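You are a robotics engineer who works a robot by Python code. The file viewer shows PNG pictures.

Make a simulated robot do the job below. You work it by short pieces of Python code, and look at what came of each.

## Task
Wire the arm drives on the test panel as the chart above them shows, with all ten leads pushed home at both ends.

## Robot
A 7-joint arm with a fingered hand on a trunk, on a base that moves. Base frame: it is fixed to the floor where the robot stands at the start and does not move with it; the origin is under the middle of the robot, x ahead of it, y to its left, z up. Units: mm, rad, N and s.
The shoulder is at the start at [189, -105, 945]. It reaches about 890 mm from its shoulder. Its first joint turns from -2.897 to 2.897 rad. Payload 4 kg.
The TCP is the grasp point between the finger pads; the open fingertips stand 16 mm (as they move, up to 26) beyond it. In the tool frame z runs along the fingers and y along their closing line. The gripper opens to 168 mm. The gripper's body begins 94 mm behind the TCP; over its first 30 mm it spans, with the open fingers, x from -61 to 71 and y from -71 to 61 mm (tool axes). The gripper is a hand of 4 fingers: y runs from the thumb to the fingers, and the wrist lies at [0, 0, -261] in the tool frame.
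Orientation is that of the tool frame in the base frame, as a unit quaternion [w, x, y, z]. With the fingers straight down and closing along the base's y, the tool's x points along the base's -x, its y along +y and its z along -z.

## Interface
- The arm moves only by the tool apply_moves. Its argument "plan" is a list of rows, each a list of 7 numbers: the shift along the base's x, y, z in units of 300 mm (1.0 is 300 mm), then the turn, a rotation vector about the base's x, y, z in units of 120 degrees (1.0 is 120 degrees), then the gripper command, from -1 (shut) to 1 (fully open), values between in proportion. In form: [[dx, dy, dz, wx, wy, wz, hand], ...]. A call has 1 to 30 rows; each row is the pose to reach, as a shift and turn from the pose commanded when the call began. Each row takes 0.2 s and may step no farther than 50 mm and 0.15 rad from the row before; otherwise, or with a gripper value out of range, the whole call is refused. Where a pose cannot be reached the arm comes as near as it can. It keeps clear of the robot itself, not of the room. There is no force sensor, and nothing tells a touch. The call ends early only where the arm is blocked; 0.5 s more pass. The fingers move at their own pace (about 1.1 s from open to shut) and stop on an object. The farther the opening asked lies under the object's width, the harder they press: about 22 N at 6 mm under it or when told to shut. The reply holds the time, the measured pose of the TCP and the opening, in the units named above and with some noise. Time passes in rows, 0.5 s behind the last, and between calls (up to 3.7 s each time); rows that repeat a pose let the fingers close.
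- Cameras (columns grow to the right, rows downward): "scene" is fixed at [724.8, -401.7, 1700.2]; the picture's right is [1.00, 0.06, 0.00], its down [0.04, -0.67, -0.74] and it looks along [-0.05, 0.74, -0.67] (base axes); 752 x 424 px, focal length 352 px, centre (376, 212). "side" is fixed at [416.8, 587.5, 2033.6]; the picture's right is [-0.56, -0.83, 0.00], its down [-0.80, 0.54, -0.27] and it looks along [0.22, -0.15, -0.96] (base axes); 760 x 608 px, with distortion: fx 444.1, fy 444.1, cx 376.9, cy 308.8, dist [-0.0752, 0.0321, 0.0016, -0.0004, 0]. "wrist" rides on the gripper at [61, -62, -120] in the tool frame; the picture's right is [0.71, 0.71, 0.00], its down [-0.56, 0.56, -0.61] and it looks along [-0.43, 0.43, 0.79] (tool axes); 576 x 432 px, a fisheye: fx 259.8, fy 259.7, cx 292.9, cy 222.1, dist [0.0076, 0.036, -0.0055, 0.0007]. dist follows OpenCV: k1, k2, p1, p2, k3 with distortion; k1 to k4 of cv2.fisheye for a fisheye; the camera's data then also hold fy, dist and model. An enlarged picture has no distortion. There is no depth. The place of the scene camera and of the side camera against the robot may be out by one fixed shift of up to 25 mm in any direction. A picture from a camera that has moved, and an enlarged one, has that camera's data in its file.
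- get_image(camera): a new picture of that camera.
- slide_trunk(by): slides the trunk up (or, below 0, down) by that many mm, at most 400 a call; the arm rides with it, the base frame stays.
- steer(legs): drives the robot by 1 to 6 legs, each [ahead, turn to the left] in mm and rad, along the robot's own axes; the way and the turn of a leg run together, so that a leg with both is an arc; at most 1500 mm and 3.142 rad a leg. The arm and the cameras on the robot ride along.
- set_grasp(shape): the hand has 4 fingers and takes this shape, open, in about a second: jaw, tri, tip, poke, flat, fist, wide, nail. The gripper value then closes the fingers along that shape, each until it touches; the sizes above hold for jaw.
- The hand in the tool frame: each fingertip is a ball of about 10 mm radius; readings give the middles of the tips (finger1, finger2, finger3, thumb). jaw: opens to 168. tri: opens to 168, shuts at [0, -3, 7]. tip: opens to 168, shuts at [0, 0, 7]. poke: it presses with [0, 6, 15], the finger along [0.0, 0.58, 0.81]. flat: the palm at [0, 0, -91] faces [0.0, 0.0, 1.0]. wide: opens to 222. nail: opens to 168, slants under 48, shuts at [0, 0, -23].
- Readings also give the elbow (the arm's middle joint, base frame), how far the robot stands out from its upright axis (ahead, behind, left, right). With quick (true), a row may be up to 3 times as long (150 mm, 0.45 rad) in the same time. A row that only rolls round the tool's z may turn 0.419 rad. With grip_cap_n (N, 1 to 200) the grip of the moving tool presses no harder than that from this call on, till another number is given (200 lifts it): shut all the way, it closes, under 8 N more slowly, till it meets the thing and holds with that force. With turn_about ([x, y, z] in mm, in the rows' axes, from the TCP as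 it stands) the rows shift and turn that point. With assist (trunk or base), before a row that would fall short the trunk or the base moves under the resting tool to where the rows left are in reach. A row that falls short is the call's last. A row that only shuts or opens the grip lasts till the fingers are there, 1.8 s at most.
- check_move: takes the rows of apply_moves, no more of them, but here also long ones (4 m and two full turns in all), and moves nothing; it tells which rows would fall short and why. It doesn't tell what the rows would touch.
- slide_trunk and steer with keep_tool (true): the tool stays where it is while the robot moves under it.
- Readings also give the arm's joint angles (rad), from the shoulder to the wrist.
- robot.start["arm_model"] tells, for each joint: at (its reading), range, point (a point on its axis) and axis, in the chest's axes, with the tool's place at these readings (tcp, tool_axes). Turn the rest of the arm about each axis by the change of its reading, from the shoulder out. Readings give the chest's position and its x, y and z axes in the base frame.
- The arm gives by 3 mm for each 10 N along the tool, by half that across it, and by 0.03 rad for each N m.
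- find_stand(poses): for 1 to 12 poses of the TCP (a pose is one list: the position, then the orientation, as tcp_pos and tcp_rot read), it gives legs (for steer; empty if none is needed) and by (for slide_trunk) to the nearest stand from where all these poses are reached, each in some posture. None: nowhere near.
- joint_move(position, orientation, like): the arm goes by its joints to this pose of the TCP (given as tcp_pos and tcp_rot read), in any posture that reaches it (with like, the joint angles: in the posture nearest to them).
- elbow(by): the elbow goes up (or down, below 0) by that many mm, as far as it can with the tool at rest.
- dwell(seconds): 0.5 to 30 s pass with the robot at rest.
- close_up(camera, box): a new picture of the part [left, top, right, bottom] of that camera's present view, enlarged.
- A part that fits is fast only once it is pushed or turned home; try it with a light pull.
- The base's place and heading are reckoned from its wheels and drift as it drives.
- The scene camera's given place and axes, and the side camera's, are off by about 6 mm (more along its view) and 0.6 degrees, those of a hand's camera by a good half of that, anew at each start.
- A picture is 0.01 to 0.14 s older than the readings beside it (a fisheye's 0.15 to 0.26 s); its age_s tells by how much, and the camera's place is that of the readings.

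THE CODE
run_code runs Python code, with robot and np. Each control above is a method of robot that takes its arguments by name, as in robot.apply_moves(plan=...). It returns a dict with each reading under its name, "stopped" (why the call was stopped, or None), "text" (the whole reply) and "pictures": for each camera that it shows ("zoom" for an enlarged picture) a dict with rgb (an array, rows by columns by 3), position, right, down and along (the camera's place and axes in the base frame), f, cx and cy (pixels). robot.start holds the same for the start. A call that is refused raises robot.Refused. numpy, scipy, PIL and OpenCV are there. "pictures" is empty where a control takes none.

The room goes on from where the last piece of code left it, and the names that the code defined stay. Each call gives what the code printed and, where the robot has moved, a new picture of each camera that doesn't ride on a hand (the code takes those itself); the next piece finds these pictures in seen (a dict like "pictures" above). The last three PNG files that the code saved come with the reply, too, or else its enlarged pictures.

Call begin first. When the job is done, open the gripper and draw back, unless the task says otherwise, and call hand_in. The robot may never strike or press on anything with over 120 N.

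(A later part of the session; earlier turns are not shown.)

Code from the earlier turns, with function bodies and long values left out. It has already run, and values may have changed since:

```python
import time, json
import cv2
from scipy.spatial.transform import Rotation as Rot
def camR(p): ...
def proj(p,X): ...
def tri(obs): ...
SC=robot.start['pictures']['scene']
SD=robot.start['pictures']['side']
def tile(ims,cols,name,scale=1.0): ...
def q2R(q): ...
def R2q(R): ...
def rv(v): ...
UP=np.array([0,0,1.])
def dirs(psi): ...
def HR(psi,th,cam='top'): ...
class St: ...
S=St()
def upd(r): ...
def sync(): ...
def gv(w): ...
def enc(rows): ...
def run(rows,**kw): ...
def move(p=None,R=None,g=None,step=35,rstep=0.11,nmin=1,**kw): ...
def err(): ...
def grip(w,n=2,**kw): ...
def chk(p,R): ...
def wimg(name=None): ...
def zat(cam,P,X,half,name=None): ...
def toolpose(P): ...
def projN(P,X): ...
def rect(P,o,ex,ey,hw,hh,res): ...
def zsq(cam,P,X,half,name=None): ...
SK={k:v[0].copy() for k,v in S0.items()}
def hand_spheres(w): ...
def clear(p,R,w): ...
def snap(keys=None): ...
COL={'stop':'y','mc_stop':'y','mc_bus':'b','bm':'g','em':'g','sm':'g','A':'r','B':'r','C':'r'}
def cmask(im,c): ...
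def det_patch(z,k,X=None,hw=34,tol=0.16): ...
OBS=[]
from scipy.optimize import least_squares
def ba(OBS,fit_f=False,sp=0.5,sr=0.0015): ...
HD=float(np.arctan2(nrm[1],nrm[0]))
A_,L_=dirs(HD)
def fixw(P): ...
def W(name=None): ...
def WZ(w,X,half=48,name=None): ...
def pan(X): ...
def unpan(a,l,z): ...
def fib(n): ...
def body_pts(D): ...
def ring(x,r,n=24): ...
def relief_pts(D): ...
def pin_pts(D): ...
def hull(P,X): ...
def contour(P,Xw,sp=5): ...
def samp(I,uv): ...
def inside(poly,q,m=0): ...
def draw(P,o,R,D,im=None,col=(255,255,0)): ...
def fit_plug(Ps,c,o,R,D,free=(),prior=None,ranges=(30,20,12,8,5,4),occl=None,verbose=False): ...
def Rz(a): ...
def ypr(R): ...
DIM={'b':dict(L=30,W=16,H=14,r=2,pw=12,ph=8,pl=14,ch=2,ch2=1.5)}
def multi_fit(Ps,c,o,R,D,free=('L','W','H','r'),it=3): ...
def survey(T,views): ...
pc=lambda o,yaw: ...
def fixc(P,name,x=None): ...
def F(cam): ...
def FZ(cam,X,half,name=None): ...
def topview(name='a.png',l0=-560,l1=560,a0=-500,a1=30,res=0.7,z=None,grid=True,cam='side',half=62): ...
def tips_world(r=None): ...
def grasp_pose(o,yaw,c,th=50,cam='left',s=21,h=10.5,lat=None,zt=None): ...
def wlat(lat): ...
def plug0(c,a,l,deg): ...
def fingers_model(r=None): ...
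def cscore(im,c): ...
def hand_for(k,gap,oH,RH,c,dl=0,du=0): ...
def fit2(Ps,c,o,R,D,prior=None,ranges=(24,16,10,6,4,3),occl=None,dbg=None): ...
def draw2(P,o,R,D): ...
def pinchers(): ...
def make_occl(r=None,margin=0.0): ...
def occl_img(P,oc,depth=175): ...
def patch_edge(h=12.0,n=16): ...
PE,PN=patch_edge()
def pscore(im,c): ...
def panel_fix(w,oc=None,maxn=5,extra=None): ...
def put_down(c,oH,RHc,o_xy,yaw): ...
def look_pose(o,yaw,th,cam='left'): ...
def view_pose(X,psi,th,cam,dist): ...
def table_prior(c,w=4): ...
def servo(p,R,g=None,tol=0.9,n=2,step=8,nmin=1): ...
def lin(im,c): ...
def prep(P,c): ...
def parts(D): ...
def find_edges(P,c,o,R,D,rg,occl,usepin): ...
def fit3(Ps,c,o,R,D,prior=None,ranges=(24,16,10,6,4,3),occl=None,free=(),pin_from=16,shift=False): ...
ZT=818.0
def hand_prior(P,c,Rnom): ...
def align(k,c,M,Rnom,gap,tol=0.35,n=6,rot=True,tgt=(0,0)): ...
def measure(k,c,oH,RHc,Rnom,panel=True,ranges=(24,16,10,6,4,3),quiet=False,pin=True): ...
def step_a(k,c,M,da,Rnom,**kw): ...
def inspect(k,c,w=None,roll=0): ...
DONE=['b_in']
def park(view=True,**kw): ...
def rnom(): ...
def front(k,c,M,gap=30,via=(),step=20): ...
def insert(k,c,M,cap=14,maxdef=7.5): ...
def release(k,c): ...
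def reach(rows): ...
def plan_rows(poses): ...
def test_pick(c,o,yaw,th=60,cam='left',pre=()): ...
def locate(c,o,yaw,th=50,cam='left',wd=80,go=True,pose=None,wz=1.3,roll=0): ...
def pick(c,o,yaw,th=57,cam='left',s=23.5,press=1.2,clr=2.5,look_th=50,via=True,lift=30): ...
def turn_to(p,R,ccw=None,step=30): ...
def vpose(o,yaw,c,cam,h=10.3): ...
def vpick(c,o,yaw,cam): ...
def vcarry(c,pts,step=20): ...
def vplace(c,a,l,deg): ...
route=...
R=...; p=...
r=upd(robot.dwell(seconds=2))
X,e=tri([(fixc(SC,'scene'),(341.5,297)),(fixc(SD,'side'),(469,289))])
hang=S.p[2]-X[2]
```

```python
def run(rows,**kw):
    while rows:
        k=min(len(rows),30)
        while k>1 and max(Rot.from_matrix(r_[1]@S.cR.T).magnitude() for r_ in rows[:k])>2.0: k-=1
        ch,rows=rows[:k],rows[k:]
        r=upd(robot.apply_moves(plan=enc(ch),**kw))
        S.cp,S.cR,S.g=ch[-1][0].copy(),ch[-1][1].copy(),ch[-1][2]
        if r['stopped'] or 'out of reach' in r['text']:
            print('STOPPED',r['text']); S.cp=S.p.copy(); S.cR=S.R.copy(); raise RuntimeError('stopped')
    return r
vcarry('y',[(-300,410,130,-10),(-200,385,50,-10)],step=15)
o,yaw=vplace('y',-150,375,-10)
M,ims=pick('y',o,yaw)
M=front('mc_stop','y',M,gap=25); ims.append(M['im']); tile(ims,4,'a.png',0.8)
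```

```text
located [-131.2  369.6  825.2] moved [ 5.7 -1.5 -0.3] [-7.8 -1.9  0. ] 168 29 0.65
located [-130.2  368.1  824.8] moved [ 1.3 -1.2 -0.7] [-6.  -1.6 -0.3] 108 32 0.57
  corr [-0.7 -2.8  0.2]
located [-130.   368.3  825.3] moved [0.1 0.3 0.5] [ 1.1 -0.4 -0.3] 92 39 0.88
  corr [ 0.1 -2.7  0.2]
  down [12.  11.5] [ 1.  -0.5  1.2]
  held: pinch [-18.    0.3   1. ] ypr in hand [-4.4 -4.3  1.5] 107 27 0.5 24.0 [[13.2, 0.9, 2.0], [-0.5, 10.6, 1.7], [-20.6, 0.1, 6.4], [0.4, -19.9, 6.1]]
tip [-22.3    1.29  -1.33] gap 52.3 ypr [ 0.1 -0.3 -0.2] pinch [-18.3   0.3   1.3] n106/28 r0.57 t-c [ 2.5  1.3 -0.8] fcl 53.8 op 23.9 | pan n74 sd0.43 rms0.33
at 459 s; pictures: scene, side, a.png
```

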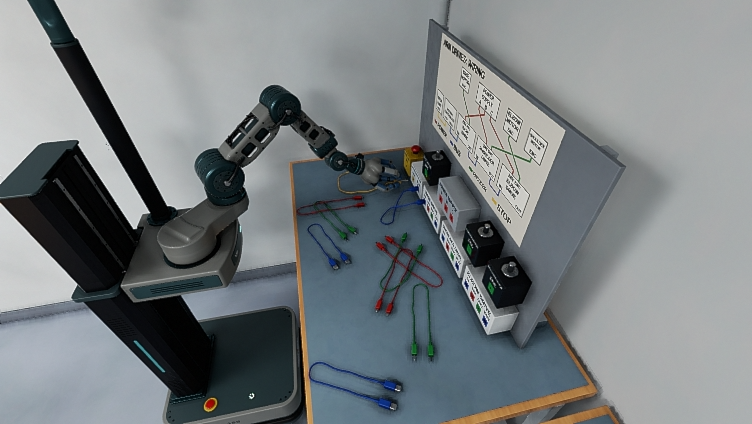

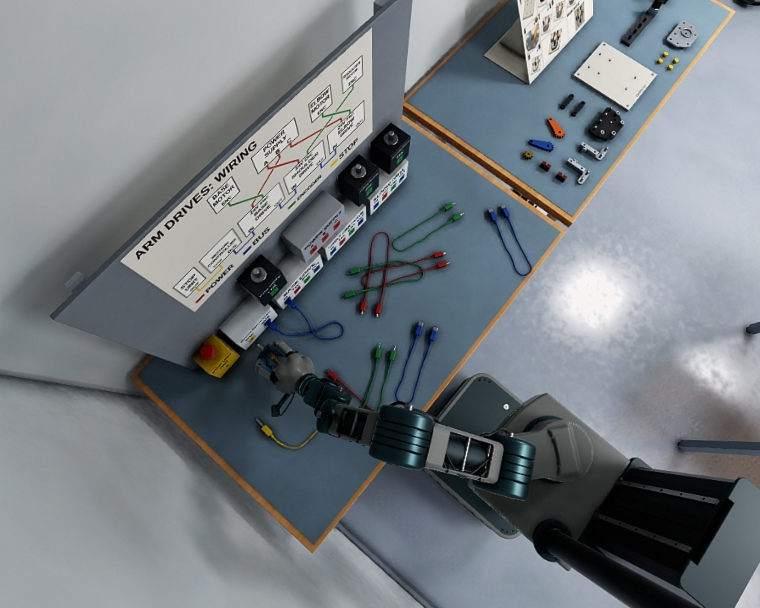

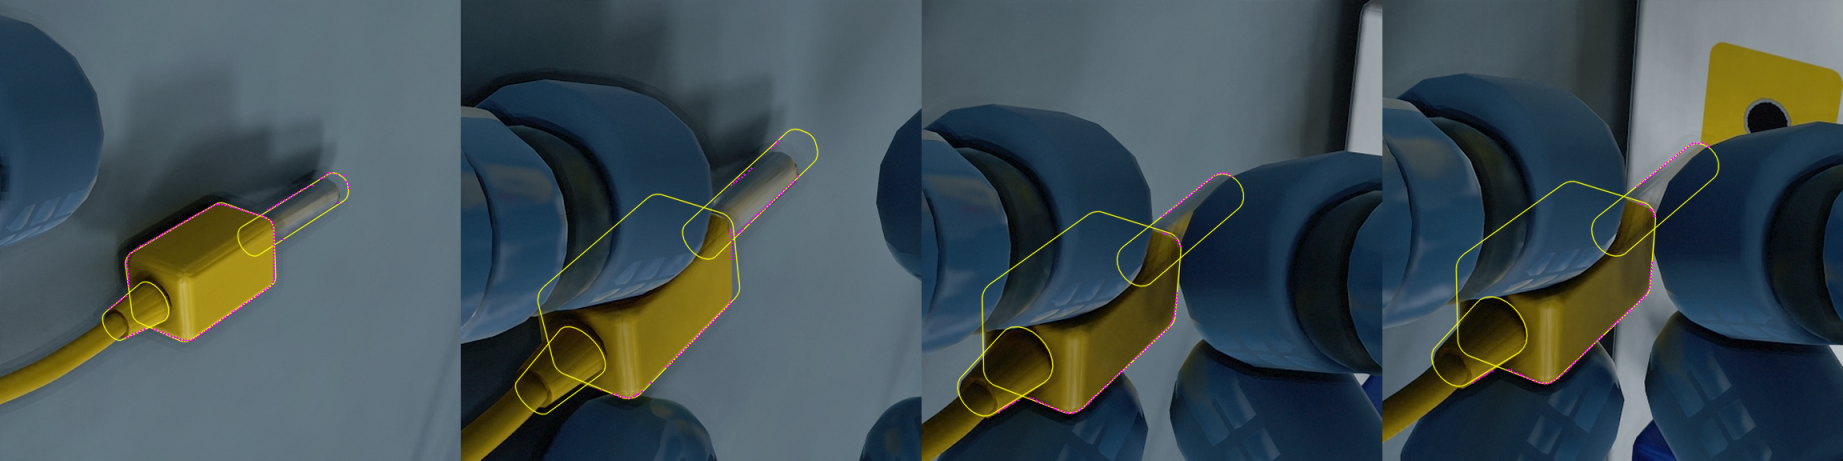

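```python
rs=np.sqrt(np.median([b[5] for b in OBS if b[1]=='stop'])/np.pi); print(rs)
tt=np.arange(40)*2*np.pi/40; CE=np.c_[np.cos(tt),np.sin(tt)]
def feat(k): return (CE*rs,-CE) if k=='stop' else (PE*12.05/12,PN)
def panel_fix(w,oc=None,maxn=6):
    cand=[]
    for k,X in SK.items():
        c=camR(w)@(X-w['position']); d=np.linalg.norm(c)
        if c[2]/d<0.55 or d>330: continue
        uv=proj(w,X)
        if uv[1]>318 or uv[1]<8: continue
        E,N=feat(k); Xe=X+E[:,:1]*L_+E[:,1:]*UP; ok=np.ones(len(Xe),bool)
        if oc: ok&=~oc(w,Xe,Xe)
        if k in DONE:
            _,hb=hull(w,X+np.r_[body_pts(DIM[COL[k]]),relief_pts(DIM[COL[k]])]@Rz(HD).T); ok&=~inside(hb,projN(w,Xe),2.0)
        if ok.sum()>=10: cand.append((d/np.sqrt(ok.mean()),k,ok))
    cand.sort(key=lambda t:t[0]); data=[]
    for _,k,ok in cand[:maxn]:
        z=WZ(w,SK[k],48); data.append((k,z,ok,pscore(z['rgb'],COL[k]),cscore(z['rgb'],COL[k]) if COL[k]!='b' else cscore(z['rgb'],'b')+0.2))
    x=np.zeros(6); piv=w['tool'][0]
    def tr(X,x): return piv+(X-piv)@rv(x[3:]).T+x[:3]
    for rg in (3.0,1.5,0.7):
        C=[]
        for k,z,ok,I,Cs in data:
            E,N=feat(k); Xe=SK[k]+E[:,:1]*L_+E[:,1:]*UP; Ne=N[:,:1]*L_+N[:,1:]*UP; ss=np.arange(-rg-0.6,rg+0.61,0.05)
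            uv=projN(z,tr(Xe[:,None]+ss[None,:,None]*Ne[:,None],x)); v=samp(I,uv); cs=samp(Cs,uv)
            g=v[:,:-12]-v[:,12:]; g=np.where((cs[:,:-12]>0)&(cs[:,12:]<0),g,0); j=g.argmax(1); good=ok.copy(); q=np.zeros((len(Xe),2))
            for a in range(len(Xe)):
                if g[a,j[a]]<12 or uv[a].min()<2 or uv[a].max()>573: good[a]=False; continue
                seg=v[a,j[a]:j[a]+13]; m=(seg[0]+seg[-1])/2; b=np.nonzero((seg[:-1]>=m)&(seg[1:]<m))[0][0]; f=(seg[b]-m)/(seg[b]-seg[b+1]); q[a]=uv[a,j[a]+b]*(1-f)+uv[a,j[a]+b+1]*f
            Te=np.cross(Ne,A_); t=projN(z,Xe+Te)-projN(z,Xe); t/=np.linalg.norm(t,axis=1)[:,None]; n=np.c_[t[:,1],-t[:,0]]
            if good.any(): C.append((k,z,Xe[good],q[good],n[good]))
        def res(x):
            E=[]; sc=max(1.0,rg*2)
            for k,z,Xe,q,n in C:
                e=np.sum((projN(z,tr(Xe,x))-q)*n,1); E.append(np.sign(e)*sc*np.sqrt(np.log1p((e/sc)**2))/4)
            return np.r_[np.concatenate(E) if E else [],x[:3]/0.9,x[3:]/0.001]
        s=least_squares(res,x,x_scale=[1,1,1,.002,.002,.002]); x=s.x
    sd=np.sqrt(np.diag(np.linalg.inv(s.jac.T@s.jac)))[:3]
    return x,{k:len(Xe) for k,z,Xe,q,n in C},sd,(4*s.fun[:-6].std() if C else 0),tr
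if 'fit3_single' not in globals(): fit3_single=fit3
def fit_score(P,c,o,R,D,occl,usepin):
    sc=0; PT_=parts(D)
    for P_,part,i0,i1,t,q,n,wt in find_edges(P,c,o,R,D,3,occl,usepin):
        M=PT_[part]; e=np.sum((projN(P,o+((1-t)[:,None]*M[i0]+t[:,None]*M[i1])@R.T)-q)*n,1); sc+=np.sum(wt*np.exp(-(e/1.5)**2))
    return sc
def fit3(Ps,c,o,R,D,prior=None,ranges=(24,16,10,6,4,3),occl=None,pin_from=16,**kw):
    starts=[(0,ranges)]
    if ranges[0]>=20: starts+=[(-4,(16,10,6,4,3)),(4,(16,10,6,4,3)),(0,(12,8,5,4,3))]
    best=None
    for da,rg in starts:
        o1,R1,q=fit3_single(Ps,c,o+da*R[:,0],R,D,prior=prior,ranges=rg,occl=occl,pin_from=pin_from,**kw)
        sc=fit_score(Ps[0],c,o1,R1,D,occl,pin_from>0)-(2*np.sum(prior(o1,R1)**2) if prior else 0)
        if best is None or sc>best[0]: best=(sc,o1,R1,q,S.fitpts)
    S.fitpts=best[4]; best[3]['score']=round(best[0],1); return best[1:4]
t0=time.time(); M=measure('mc_stop','y',M['oH'],M['RH'],rnom()); print(M['q']['score'],M['q']['sd'],time.time()-t0)
zs=FZ('side',M['o'],32); zc=FZ('scene',M['o'],32)
tile([M['im'],draw(zs,M['o']-M['x'],M['R'],DIM['y']),draw(zc,M['o']-M['x'],M['R'],DIM['y'])],2,'a.png')
```

```text
4.425832647201543
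tip [-22.31   1.13  -1.47] gap 52.3 ypr [-0.1 -0.5  0. ] pinch [-18.3   0.3   1.3] n108/26 r0.55 t-c [ 2.5  1.3 -0.9] fcl 53.8 op 23.9 | pan n147 sd0.22 rms0.33
74.6 [0.56, 0.17, 0.24, 1.37, 0.62, 0.36] 13.287814617156982
at 459 s; pictures: a.png
```

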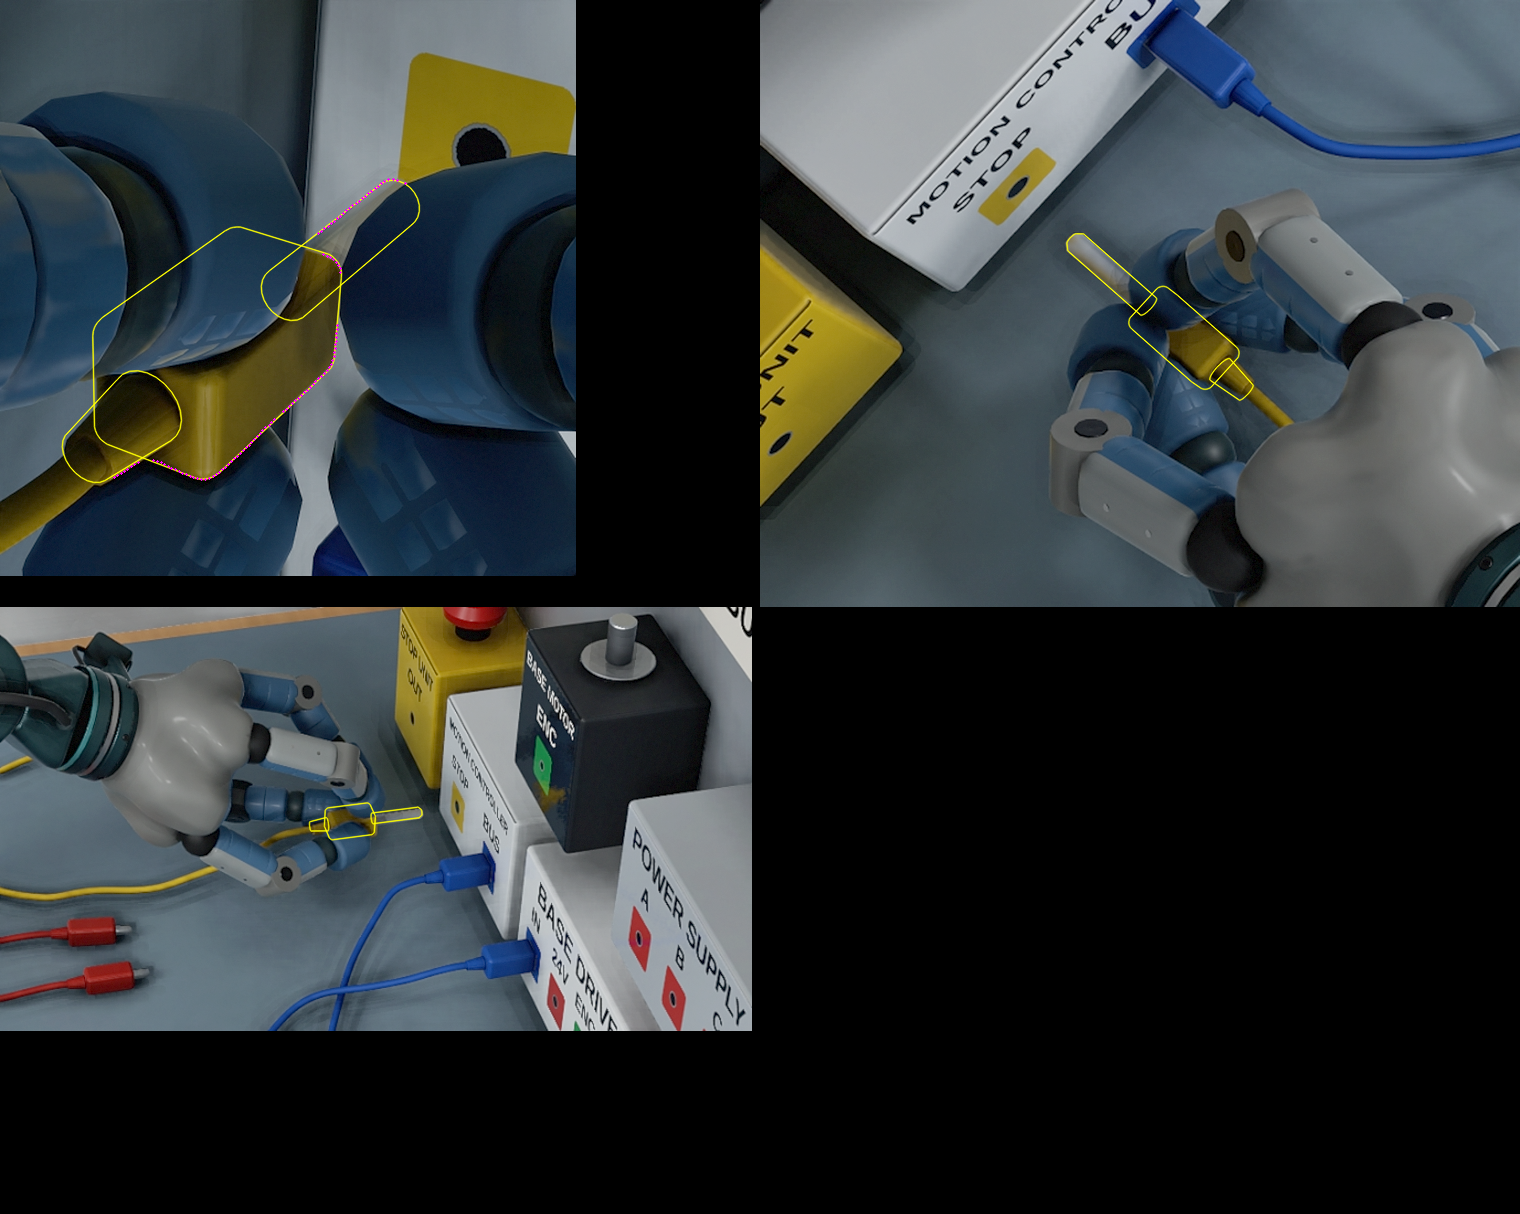

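```python
def push(k,c,M,t0,cap=14,maxdef=9.0):
    Rn=rnom(); s0=M['m'][0]; ok=False; ims=[]
    for i in range(24):
        df=t0-M['true'][0]; da=3.0 if df<4 else 2.0
        if M['gap']>10 and M['d'][0]>4 and df<3: da=5
        M=step_a(k,c,M,da,Rn,grip_cap_n=cap if M['d'][0]>0.5 else 7); df=t0-M['true'][0]
        if i==1: ims.append(M['im'])
        if M['gap']<1.6 and df>6: ok=True; break
        if M['d'][0]<2.0 and df>3.8: print('stalled at the mouth'); break
        if df>maxdef or M['m'][0]-s0>5.5 or M['fclear']<-0.5: print('stalled'); break
    ims.append(M['im'])
    if ok:
        g0=M['gap']; M=step_a(k,c,M,-(df+2.5),Rn); print('  pull',round(M['true'][0]-t0,1),'gap',round(g0,1),'->',round(M['gap'],1))
        ok=M['gap']<1.8; move(S.cp+A_*max(0,M['true'][0]-t0+0.5))
    return M,ims,ok
def insert(k,c,M,cap=14):
    Rn=rnom(); M=align(k,c,M,Rn,8,tol=1.0,n=3); M=align(k,c,M,Rn,3); ims=[M['im']]; S.t0=M['true'][0]
    if np.abs(M['d'][1:]).max()>0.8: print('not aligned'); return M,ims,False
    M,im2,ok=push(k,c,M,S.t0,cap); return M,ims+im2,ok
M,ims,ok=insert('mc_stop','y',M); print(ok)
if ok: release('mc_stop','y')
tile(ims+[FZ('scene',SK['mc_stop'],32)['rgb']],2,'a.png',0.8)
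```

```text
tip [-8.13  1.3  -0.18] gap 38.1 ypr [ 0.1 -0.3 -0.3] pinch [-18.3   0.3   1.3] n98/21 r0.55 t-c [ 2.4  2.3 -1.2] fcl 41.1 op 23.9 | pan n143 sd0.20 rms0.20
tip [-8.52 -0.62  0.74] gap 38.5 ypr [ 0.2 -0.3 -0.2] pinch [-18.3   0.3   1.3] n101/23 r0.58 t-c [ 1.8  1.7 -0.5] fcl 40.9 op 23.9 | pan n153 sd0.20 rms0.30
tip [-3.2  -0.43 -0.22] gap 33.2 ypr [ 0.2 -0.3 -0. ] pinch [-18.3   0.3   1.3] n103/25 r0.53 t-c [ 1.6  1.2 -0.7] fcl 34.8 op 23.9 | pan n148 sd0.20 rms0.34
tip [-2.82 -0.88 -0.77] gap 32.8 ypr [-1.5 -0.8 -1. ] pinch [-18.4   0.3   1.1] n97/24 r0.5 t-c [ 1.5  0.9 -1.1] fcl 34.8 op 23.2 | pan n144 sd0.20 rms0.35
tip [-2.4   0.91  1.25] gap 32.4 ypr [ 0.1  0.5 -1.3] pinch [-18.3   0.3   1.1] n104/29 r0.49 t-c [ 2.1  1.7 -0.3] fcl 36.6 op 22.6 | pan n103 sd0.23 rms0.32
tip [-2.85  0.45  0.24] gap 32.8 ypr [0.5 0.3 0. ] pinch [-18.1   0.3   0.8] n101/27 r0.48 t-c [ 2.5  1.8 -0.2] fcl 35.6 op 23.5 | pan n106 sd0.24 rms0.45
tip [-3.42 -0.05  0.1 ] gap 33.4 ypr [ 0.2  0.3 -0. ] pinch [-18.2   0.3   0.4] n103/28 r0.54 t-c [ 2.6  1.7 -0.3] fcl 34.9 op 23.8 | pan n101 sd0.24 rms0.36
tip [-2.13  1.18 -0.34] gap 32.1 ypr [ 1.7 -0.2  0.2] pinch [-17.5   0.2   0.2] n77/0 r0.42 t-c [ 1.6  1.5 -0.5] fcl 33.2 op 24.3 | pan n104 sd0.23 rms0.39
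tip [1.31 0.82 0.57] gap 28.7 ypr [1.8 1.2 0.2] pinch [-17.3   0.2   0.2] n71/0 r0.45 t-c [ 1.5  1.2 -0.7] fcl 31.1 op 22.9 | pan n97 sd0.23 rms0.34
tip [ 4.85 -0.39 -0.28] gap 25.1 ypr [ 1.6 -0.7 -0.1] pinch [-18.8   0.1   0.7] n69/0 r0.44 t-c [ 1.8  0.9 -0.4] fcl 28.7 op 24.5 | pan n102 sd0.21 rms0.42
tip [8.41 0.92 0.34] gap 21.6 ypr [ 2.4  0.4 -0.4] pinch [-18.8   0.1   0.7] n68/0 r0.44 t-c [ 0.4  1.6 -0.6] fcl 26.5 op 24.4 | pan n94 sd0.24 rms0.53
tip [10.42  0.87  0.58] gap 19.6 ypr [ 1.5  0.5 -0.6] pinch [-18.1   0.2   0.8] n65/0 r0.43 t-c [-1.9  2.2 -0.8] fcl 23.1 op 25.0 | pan n96 sd0.21 rms0.36
tip [12.66  0.93  0.5 ] gap 17.3 ypr [ 1.4  0.3 -0.6] pinch [-18.1   0.2   0.8] n65/0 r0.44 t-c [-1.6  2.3 -0.7] fcl 21.8 op 25.1 | pan n93 sd0.21 rms0.32
tip [15.33  0.62  0.29] gap 14.7 ypr [ 1.6  0.3 -0.6] pinch [-18.8   0.2   0.6] n70/0 r0.37 t-c [-1.5  2.3 -0.5] fcl 18.1 op 25.1 | pan n106 sd0.19 rms0.44
tip [16.64  0.9   0.54] gap 13.3 ypr [ 1.2  0.3 -0.4] pinch [-18.    0.3   0.1] n70/0 r0.4 t-c [-2.   2.9 -0.4] fcl 17.2 op 24.2 | pan n100 sd0.22 rms0.63
tip [17.61  0.65  0.38] gap 12.4 ypr [ 1.   0.3 -0.6] pinch [-18.3   0.2   0.7] n69/0 r0.38 t-c [-3.1  3.1 -0.3] fcl 17.3 op 24.7 | pan n106 sd0.19 rms0.39
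tip [18.54  0.77  0.56] gap 11.5 ypr [ 1.1  0.6 -0.7] pinch [-18.2   0.2   1. ] n70/0 r0.36 t-c [-4.1  3.2 -0.4] fcl 14.6 op 25.0 | pan n99 sd0.19 rms0.45
tip [19.21  0.66  0.5 ] gap 10.8 ypr [ 0.9  0.8 -1.1] pinch [-18.2   0.2   1.2] n67/0 r0.34 t-c [-5.2  3.5 -0.7] fcl 13.7 op 25.2 | pan n100 sd0.19 rms0.37
tip [22.02  0.29  0.31] gap 8.0 ypr [ 0.4  0.3 -0.5] pinch [-17.8   0.2   0.9] n67/0 r0.32 t-c [-4.   3.5 -0.8] fcl 11.5 op 25.2 | pan n98 sd0.19 rms0.33
tip [23.74  0.51  0.34] gap 6.3 ypr [ 0.7  0.3 -0.5] pinch [-17.8   0.2   0.9] n67/0 r0.37 t-c [-4.3  3.4 -0.7] fcl 10.3 op 25.6 | pan n68 sd0.23 rms0.45
tip [26.81  0.02  0.04] gap 3.2 ypr [-0.  -0.2 -0.4] pinch [-17.8   0.3   1.1] n65/0 r0.43 t-c [-3.2  3.5 -0.4] fcl 6.1 op 25.5 | pan n66 sd0.22 rms0.29
tip [29.    0.45  0.44] gap 1.0 ypr [ 0.4  0.5 -0.4] pinch [-17.6   0.3   0.9] n64/0 r0.42 t-c [-2.9  3.6 -0.8] fcl 4.6 op 25.5 | pan n67 sd0.21 rms0.27
tip [29.2   0.47  0.4 ] gap 0.8 ypr [ 0.4  0.3 -0.4] pinch [-17.4   0.3   0.9] n64/0 r0.39 t-c [-4.4  3.7 -0.7] fcl 4.1 op 25.4 | pan n66 sd0.21 rms0.27
tip [29.13  0.84  0.5 ] gap 0.9 ypr [ 1.1 -0.  -0.3] pinch [-18.6   0.2   1.2] n60/0 r0.45 t-c [3.7 3.3 0.1] fcl 3.1 op 24.2 | pan n65 sd0.23 rms0.45
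  pull 1.1 gap 0.8 -> 0.9
True
at 493 s; pictures: scene, side, a.png
```

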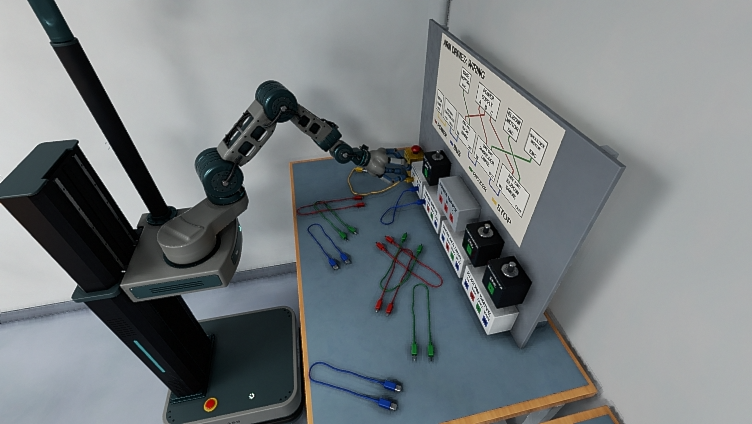

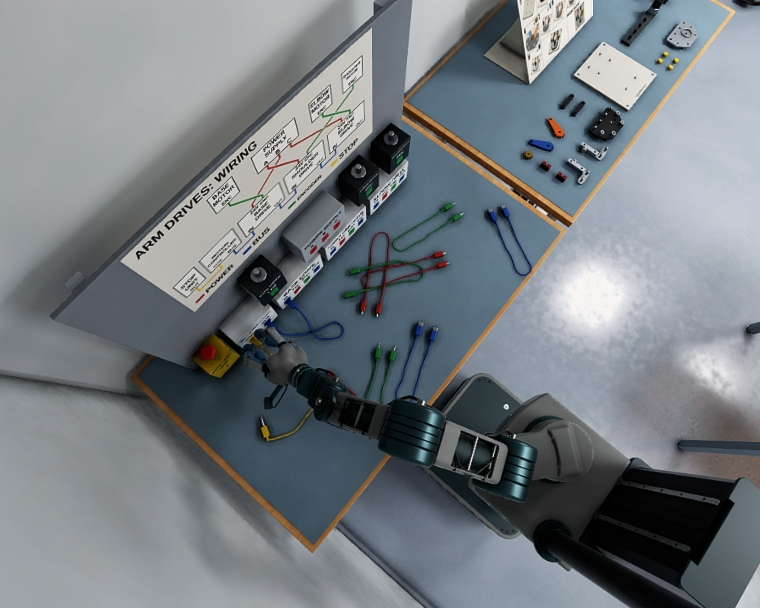

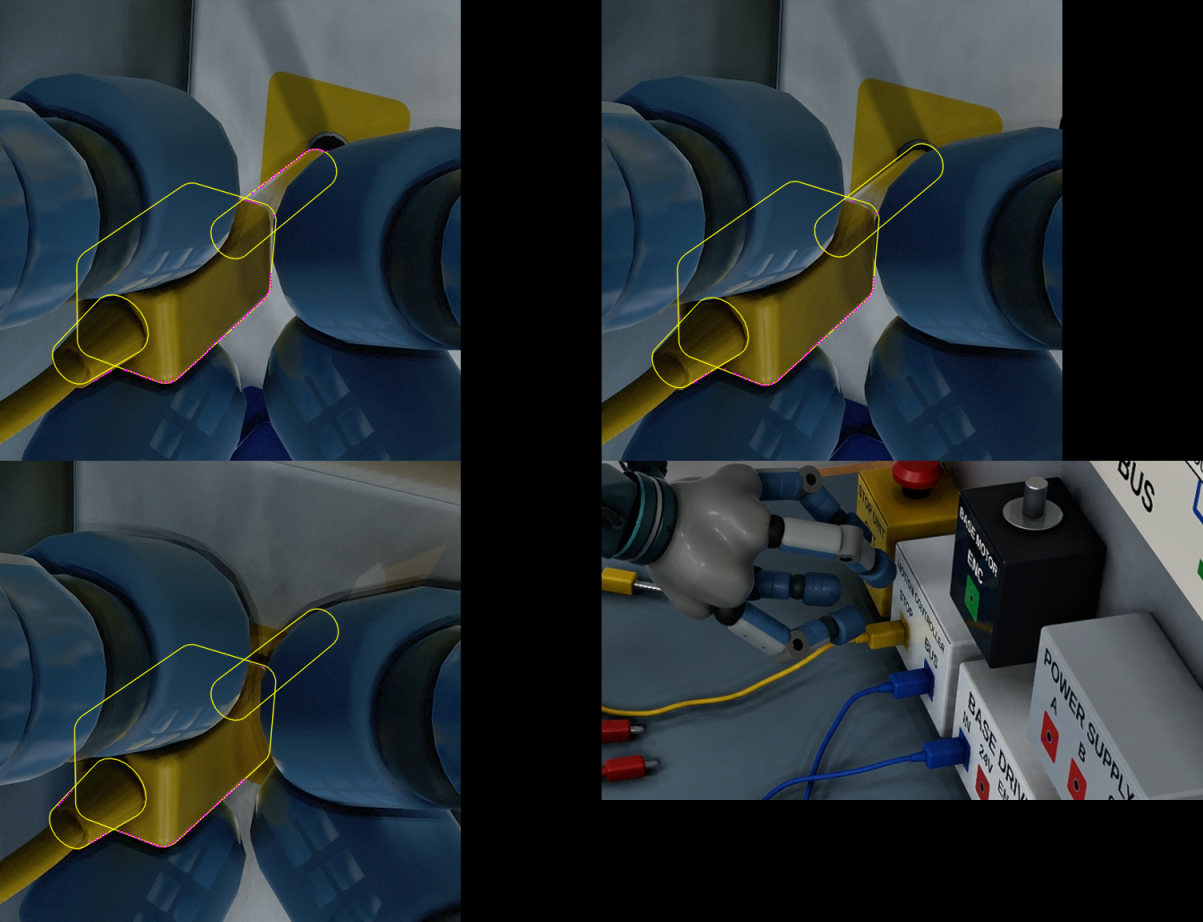

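```python
S.log=[]
if 'measure_loud' not in globals(): measure_loud=measure
def step_a(k,c,M,da,Rnom,**kw):
    move(S.cp+da*A_,**kw); upd(robot.dwell(seconds=0.5)); M=measure(k,c,M['oH'],M['RH'],Rnom,ranges=(16,10,6,4,3),pin=False,quiet=True)
    print(f"[gap {M['gap']:.1f} df {S.t0-M['true'][0]:.1f} s {M['m'][0]:.1f} fc {M['fclear']:.0f}]",end=' '); return M
def align(k,c,M,Rnom,gap,tol=0.4,n=6,rot=True,tgt=(0,0)):
    for i in range(n):
        e=M['d']-np.array([-gap,tgt[0],tgt[1]]); y=M['ypr']; big=rot and (abs(y[0])>1.6 or abs(y[1])>1.6 or (c=='b' and abs(y[2])>2.5))
        if abs(e[0])<1.2 and np.abs(e[1:]).max()<tol and not big: break
        p=S.cp-(e[0]*A_+e[1]*L_+e[2]*UP); R=S.cR
        if big:
            Rt=Rz(HD) if c=='b' else Rz(HD)@rv([np.deg2rad(y[2]),0,0]); dR=rv(0.8*Rot.from_matrix(Rt@M['R'].T).as_rotvec()); tipv=S.cR@(M['oH']+M['RH'][:,0]*DIM[c]['pl']); R=dR@S.cR; p=p+tipv-dR@tipv
        move(p,R,step=6,rstep=0.04); upd(robot.dwell(seconds=0.5))
        M=measure(k,c,M['oH'],M['RH'],Rnom,ranges=(12,8,5,4,3),quiet=True)
    print('aligned',M['d'].round(1),'ypr',M['ypr'].round(1),'pinch',M['m'].round(1),M['q']['n'],M['q']['npin'],M['q']['rms'],'it',i)
    return M
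move(unpan(-200,330,970),g=gv(40)); move(unpan(-280,0,1000),HR(HD,40,'left'))
topview('a.png',l0=150,l1=620,res=0.7);
```

```text
at 498 s; pictures: scene, side, a.png
```

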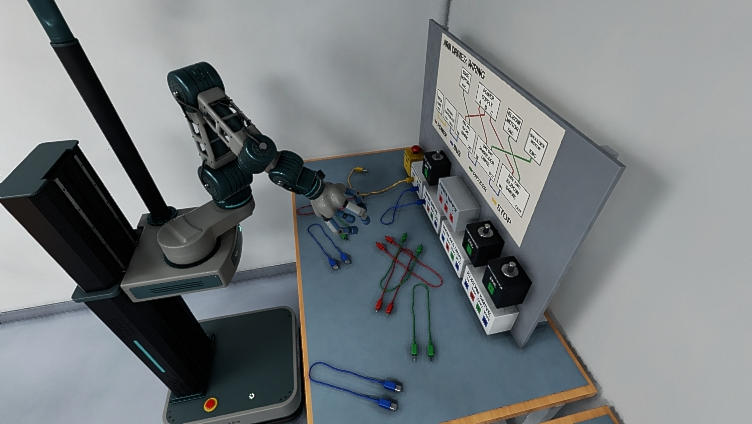

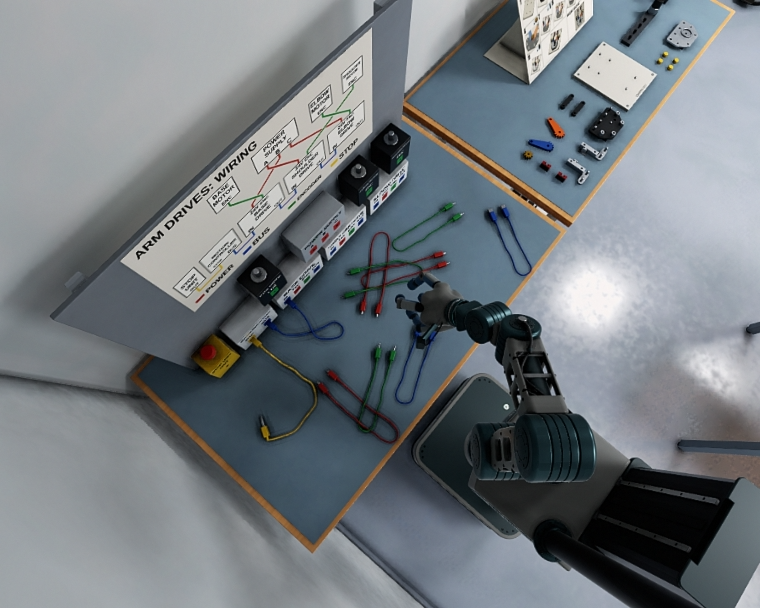

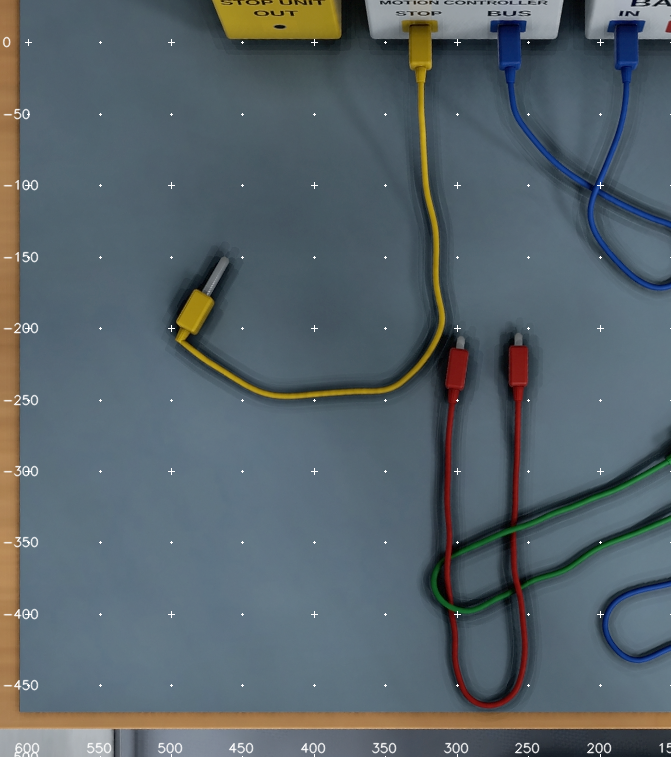

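```python
o,yaw=plug0('y',-188,483,-30)
move(unpan(-230,300,1000),HR(HD,10,'left'))
ims=vpick('y',o,yaw,'left')
vcarry('y',[(-150,490,20,20),(-125,480,15,25)],step=12)
o,yaw=vplace('y',-125,480,25)
p,R=look_pose(o,yaw,50,'right'); print(reach(plan_rows([(p+UP*60,HR(yaw,30,'rear')),(p+UP*50,R),grasp_pose(o,yaw,'y',57,'right'),(SK['stop']-20*A_+UP*15,HR(HD,57,'right'))])))
move(p+UP*60,HR(yaw,30,'rear'))
tile(ims+[FZ('scene',o,32)['rgb']],3,'a.png',0.8)
```

```text
STOPPED time: 501.7
tcp_pos: [580.6, 820.2, 953.2]
tcp_rot: [0.003, 0.951, 0.309, 0.011]
opening: 69.1
shape: jaw
fingertips: [[44.7, 0.0, 6.7], [0.1, 43.4, 7.0], [-43.9, 0.2, 7.3], [0.8, -43.9, 6.9]]
joint angles: [-0.682, 0.023, 1.066, 0.564, 0.232, 1.496, 1.634]
elbow: [386.4, 604.3, 1194.0]
out of reach, approached as far as the arm can: row 6 (row 6: the arm can't take that pose from this posture; short by 6.0 mm and 0.017 rad)
joints allow a turn about the tool's z of: [1.396, -4.712]
trunk travel left (down, up): [-582.0, 8.0]
robot x, y, heading: [84.7, 252.2, 0.262]
stands out: [709.0, 257.0, 523.0, 267.0]
chest position: [84.3, 256.2, 1098.3]
chest axes: [[0.9656, 0.2599, 0.0002], [-0.2599, 0.9656, 0.0005], [0.0, -0.0006, 1.0]]
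Traceback (most recent call last):
  File "code51", line 3, in <module>
    ims=vpick('y',o,yaw,'left')
  File "code41", line 41, in vpick
    move(p+UP*110+cd*20,R,g=gv(70),grip_cap_n=200)
    ~~~~^^^^^^^^^^^^^^^^^^^^^^^^^^^^^^^^^^^^^^^^^^
  File "code10", line 36, in move
    return run(rows_to(S.cp if p is None else np.array(p,float),S.cR if R is None else R,g,step,rstep,nmin=nmin),**kw)
  File "code47", line 9, in run
    print('STOPPED',r['text']); S.cp=S.p.copy(); S.cR=S.R.copy(); raise RuntimeError('stopped')
                                                                  ^^^^^^^^^^^^^^^^^^^^^^^^^^^^^
RuntimeError: stopped
at 502 s; pictures: scene, side
```

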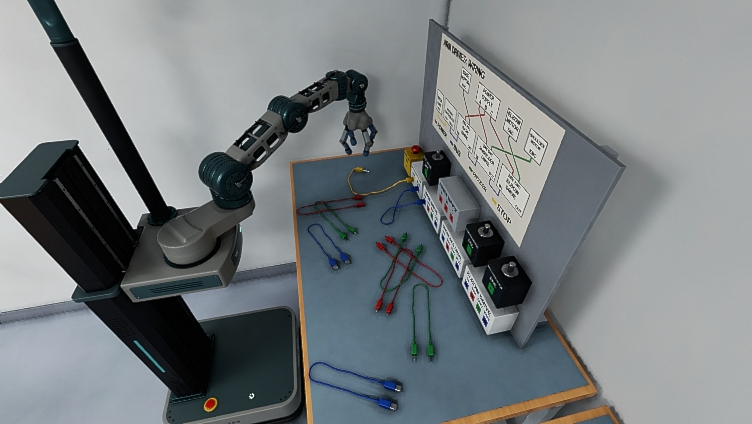

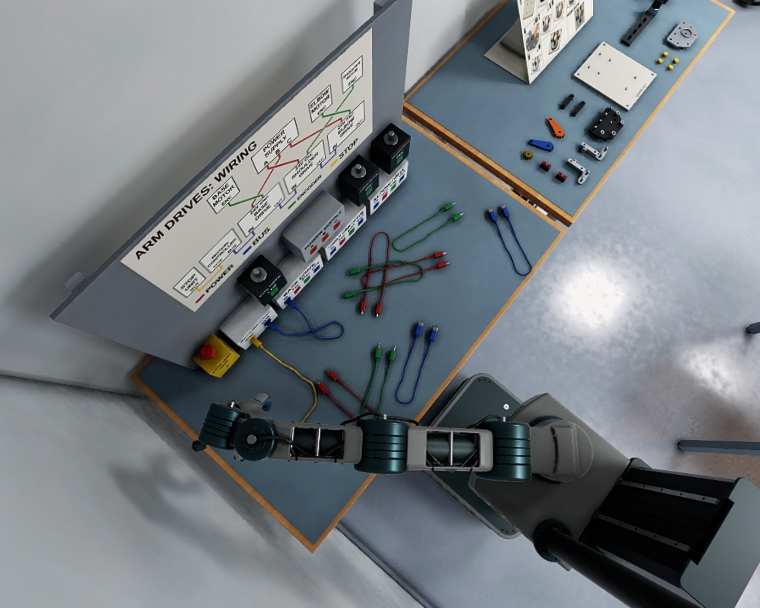

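```python
sync()
o,yaw=plug0('y',-188,483,-30)
pre=[(unpan(-230,440,970),HR(HD-0.3,25,'left')),(unpan(-240,450,970),HR(HD-0.4,35,'rear'))]
if test_pick('y',o,yaw,th=52,cam='right',pre=pre):
    for v in pre: move(*v)
    M,ims=pick('y',o,yaw,th=52,cam='right',s=24)
    M=front('stop','y',M,gap=25); ims.append(M['im']); tile(ims,4,'a.png',0.8)
```

```text
every row is in reach [ -1.6 154. ] [ 32.1 181.5]
located [-174.1  474.9  825.9] moved [ 2.1 -0.6  0.4] [-29.9   0.1   0.1] 197 61 0.35
located [-176.7  474.3  825. ] moved [-2.4 -1.3 -0.5] [-29.3  -0.1   0. ] 190 82 0.44
  corr [-3.9 -0.7  2.3]
located [-177.2  475.2  825.5] moved [-0.8  0.7  0.6] [-29.8   0.1  -0.1] 185 79 0.43
  corr [-2.3  0.4  0.9]
  down [13.3 13. ] [1.5 0.6 3.2]
  held: pinch [-21.1  -0.3   2.3] ypr in hand [ 1.6 -1.1  1. ] 107 8 0.66 18.9 [[20.2, 0.3, 6.6], [-0.4, 19.8, 7.7], [-17.9, 0.6, 6.5], [-0.2, -19.0, 6.9]]
tip [-21.83  -0.98   1.53] gap 51.8 ypr [ 1.  -0.1 -0.9] pinch [-21.6  -0.2   1.9] n99/4 r0.75 t-c [ 2.7 -1.8  1.2] fcl 48.5 op 19.1 | pan n49 sd0.68 rms0.25
at 526 s; pictures: scene, side, a.png
```

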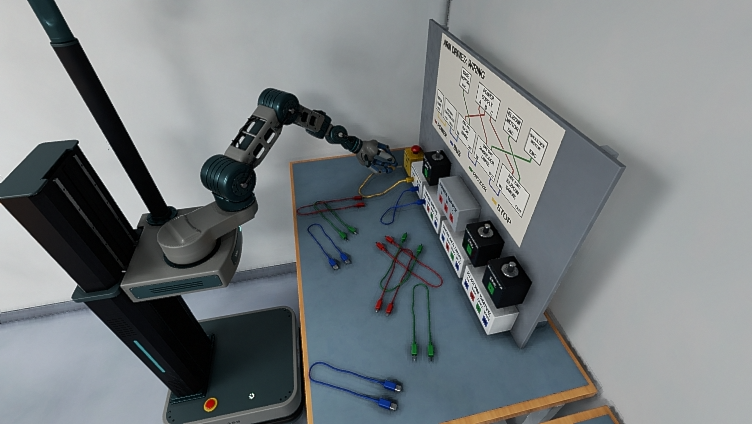

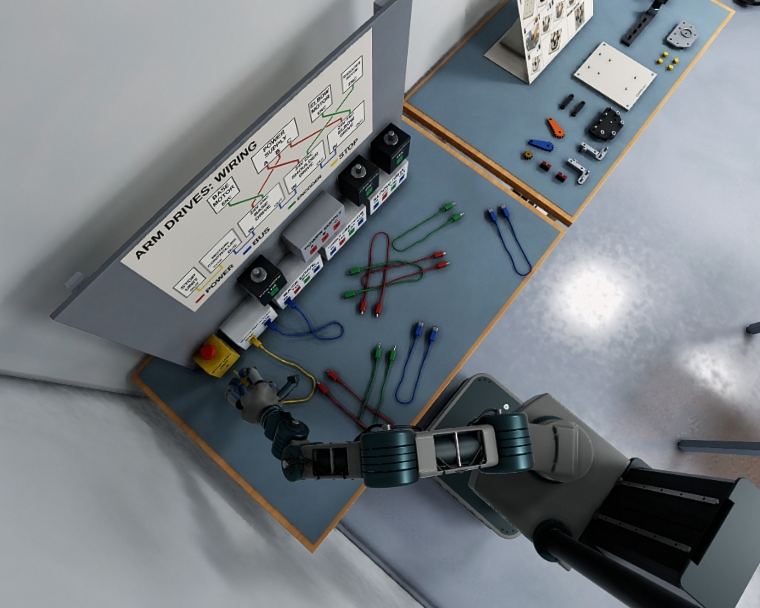

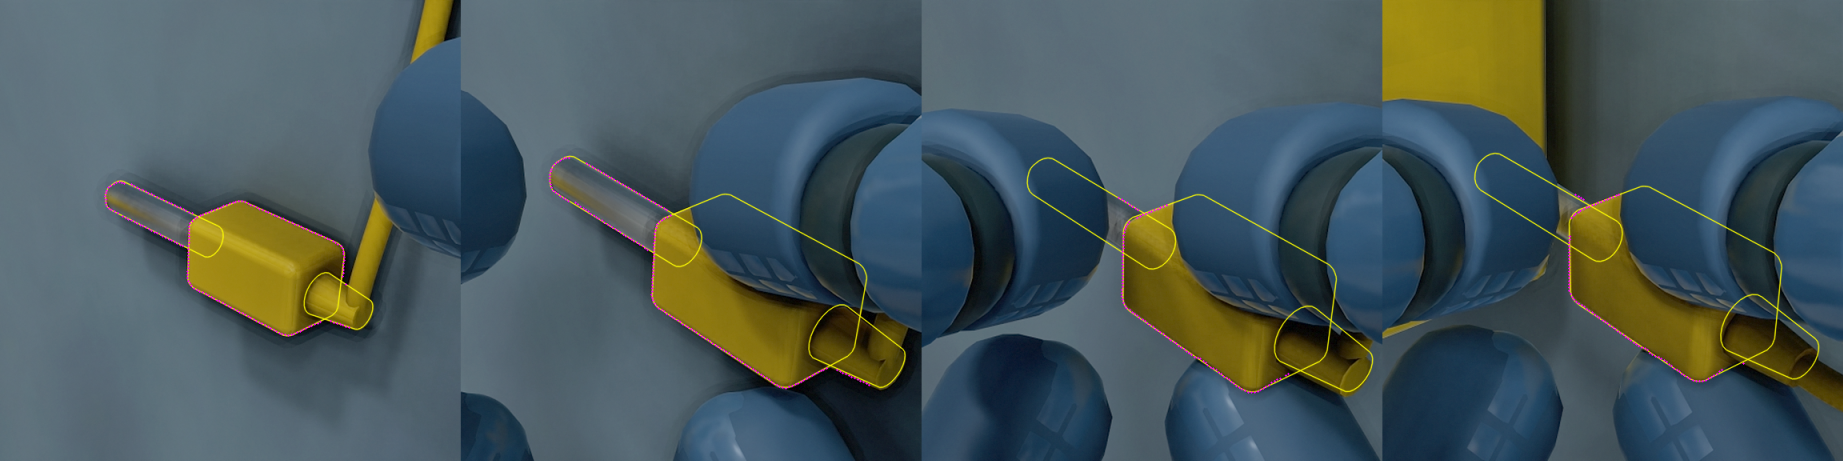

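```python
r=grip(12,5,grip_cap_n=12); r=upd(robot.dwell(seconds=1)); print(r['opening'],r['fingertips'])
M=measure('stop','y',M['oH'],M['RH'],rnom())
M=align('stop','y',M,rnom(),8,tol=0.8,n=3)
def fixed_view(k,c,M,sc=3,half=22):
    out=[]
    for cam in('side','scene'):
        z=FZ(cam,SK[k]-12*A_,32); im=(np.clip((z['rgb']/255.)**0.65,0,1)*255).astype(np.uint8); c0=projN(z,SK[k]-10*A_); hw=90
        x0,y0=int(c0[0]-hw),int(c0[1]-hw); im=cv2.resize(im[y0:y0+2*hw,x0:x0+2*hw],None,fx=sc,fy=sc,interpolation=cv2.INTER_CUBIC)
        Z=dict(z,f=z['f']*sc,cx=(z['cx']-x0)*sc,cy=(z['cy']-y0)*sc,rgb=im); im=draw(Z,M['o']-M['x'],M['R'],DIM[c],im=im)
        E,N=feat(k); 
        for q in projN(Z,SK[k]+E[:,:1]*L_+E[:,1:]*UP): cv2.circle(im,(int(q[0]),int(q[1])),1,(0,255,255),-1)
        out.append(im)
    return out
tile([M['im']]+fixed_view('stop','y',M),3,'a.png')
```

```text
17.8 [[20.2, 0.3, 6.6], [-0.4, 19.8, 7.7], [-9.0, -0.2, 1.5], [0.0, -11.4, 2.9]]
tip [-21.64  -0.4    1.6 ] gap 51.6 ypr [ 1.8 -0.3 -1.9] pinch [-21.5  -0.1   1.6] n64/7 r0.62 t-c [ 3.  -1.8  1.2] fcl 54.5 op 17.8 | pan n86 sd0.28 rms0.25
aligned [-8.4  0.6 -0.8] ypr [ 0.4 -0.3 -1.5] pinch [-21.4  -0.1   1.6] 67 9 0.65 it 1
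at 535 s; pictures: scene, side, a.png
```

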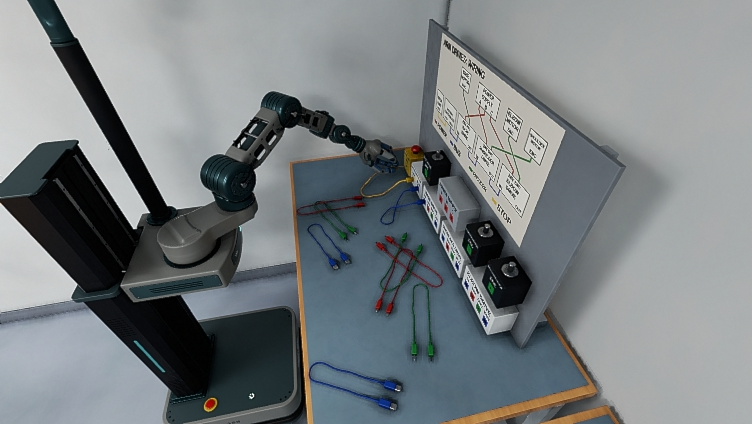

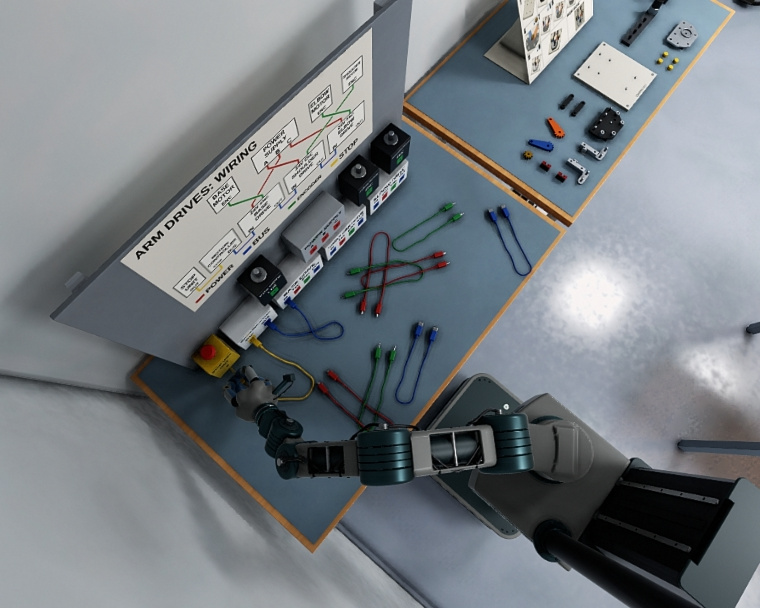

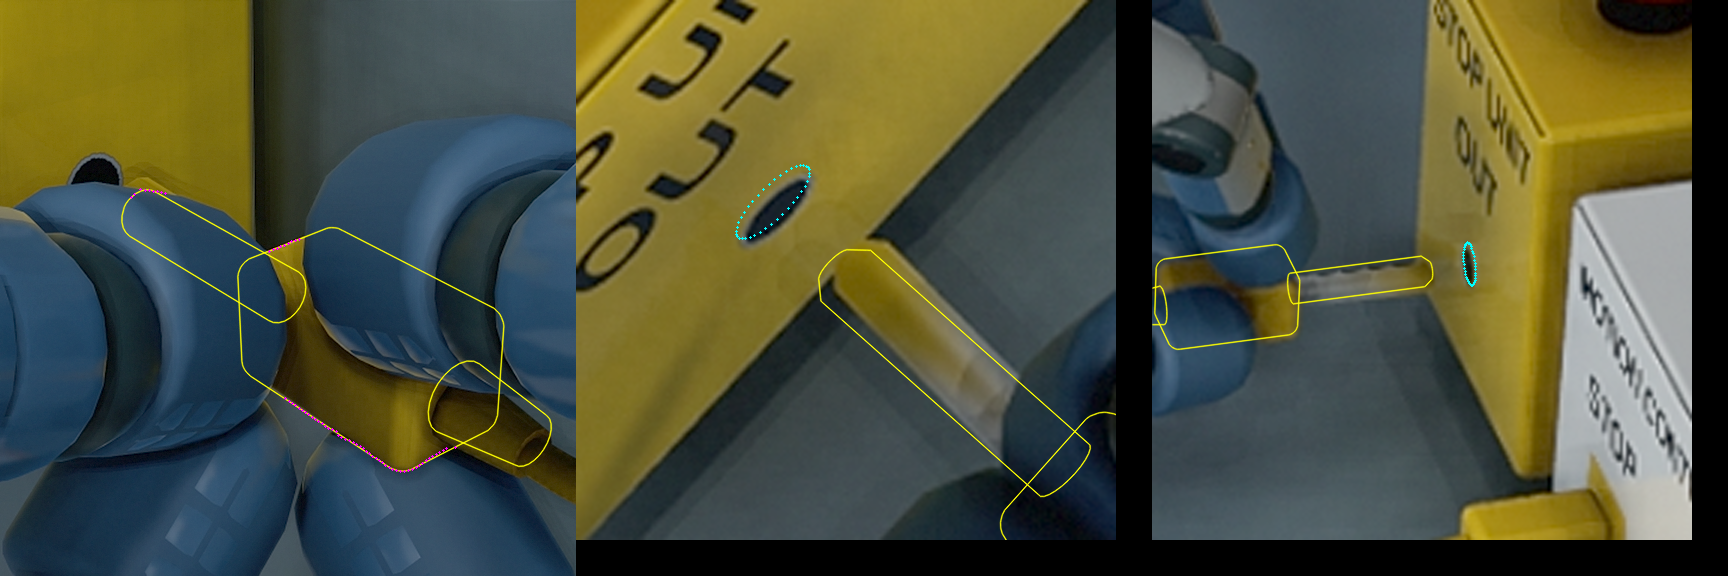

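```python
def frozen(k,c,M):
    w=W(); pt,Rt=w['tool']; o1=pt+Rt@M['oH']; R1=Rt@M['RH']; x,info,sd,rms,tr=panel_fix(w,make_occl(margin=2.5)); sk=tr(SK[k],x)
    z=WZ(w,o1-(8 if c!='y' else 0)*R1[:,0],48); out=dict(M,z=z,w=w,o=o1,R=R1,x=x[:3],im=draw(z,o1,R1,DIM[c]),sk=sk)
    d=o1+R1[:,0]*DIM[c]['pl']-sk; out.update(d=np.array([d@A_,d@L_,d[2]]),ypr=ypr(Rz(-HD)@R1),gap=(sk-o1)@A_,true=pan(pt-x[:3])-pan(S.cp),pansd=sd.max())
    return out
def align_f(k,c,M,gap,tol=0.4,n=6):
    M=frozen(k,c,M)
    for i in range(n):
        e=M['d']-np.array([-gap,0,0]); y=M['ypr']; big=abs(y[0])>1 or abs(y[1])>1
        if abs(e[0])<1.2 and np.abs(e[1:]).max()<tol and not big: break
        p=S.cp-(e[0]*A_+e[1]*L_+e[2]*UP); R=S.cR
        if big:
            Rt=Rz(HD) if c=='b' else Rz(HD)@rv([np.deg2rad(y[2]),0,0]); dR=Rt@M['R'].T; tipv=S.cR@(M['oH']+M['RH'][:,0]*DIM[c]['pl']); R=dR@S.cR; p=p+tipv-dR@tipv
        move(p,R,step=6,rstep=0.04); upd(robot.dwell(seconds=0.5)); M=frozen(k,c,M)
    print('aligned(f)',M['d'].round(1),M['ypr'].round(1),i,round(M['pansd'],2)); return M
def nudge(M,dyaw=0,dpitch=0):
    dR=rv([0,-np.deg2rad(dpitch),np.deg2rad(dyaw)]); c0=M['oH']-14*M['RH'][:,0]; RH=M['RH']@dR
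    return dict(M,RH=RH,oH=c0+14*RH[:,0])
M=nudge(M,-2.0); M=align_f('stop','y',M,3.5)
tile([M['im']]+fixed_view('stop','y',M),3,'a.png')
```

```text
aligned(f) [-2.9 -0.   0. ] [-0.2  0.3 -1.7] 1 0.29
at 536 s; pictures: scene, side, a.png
```

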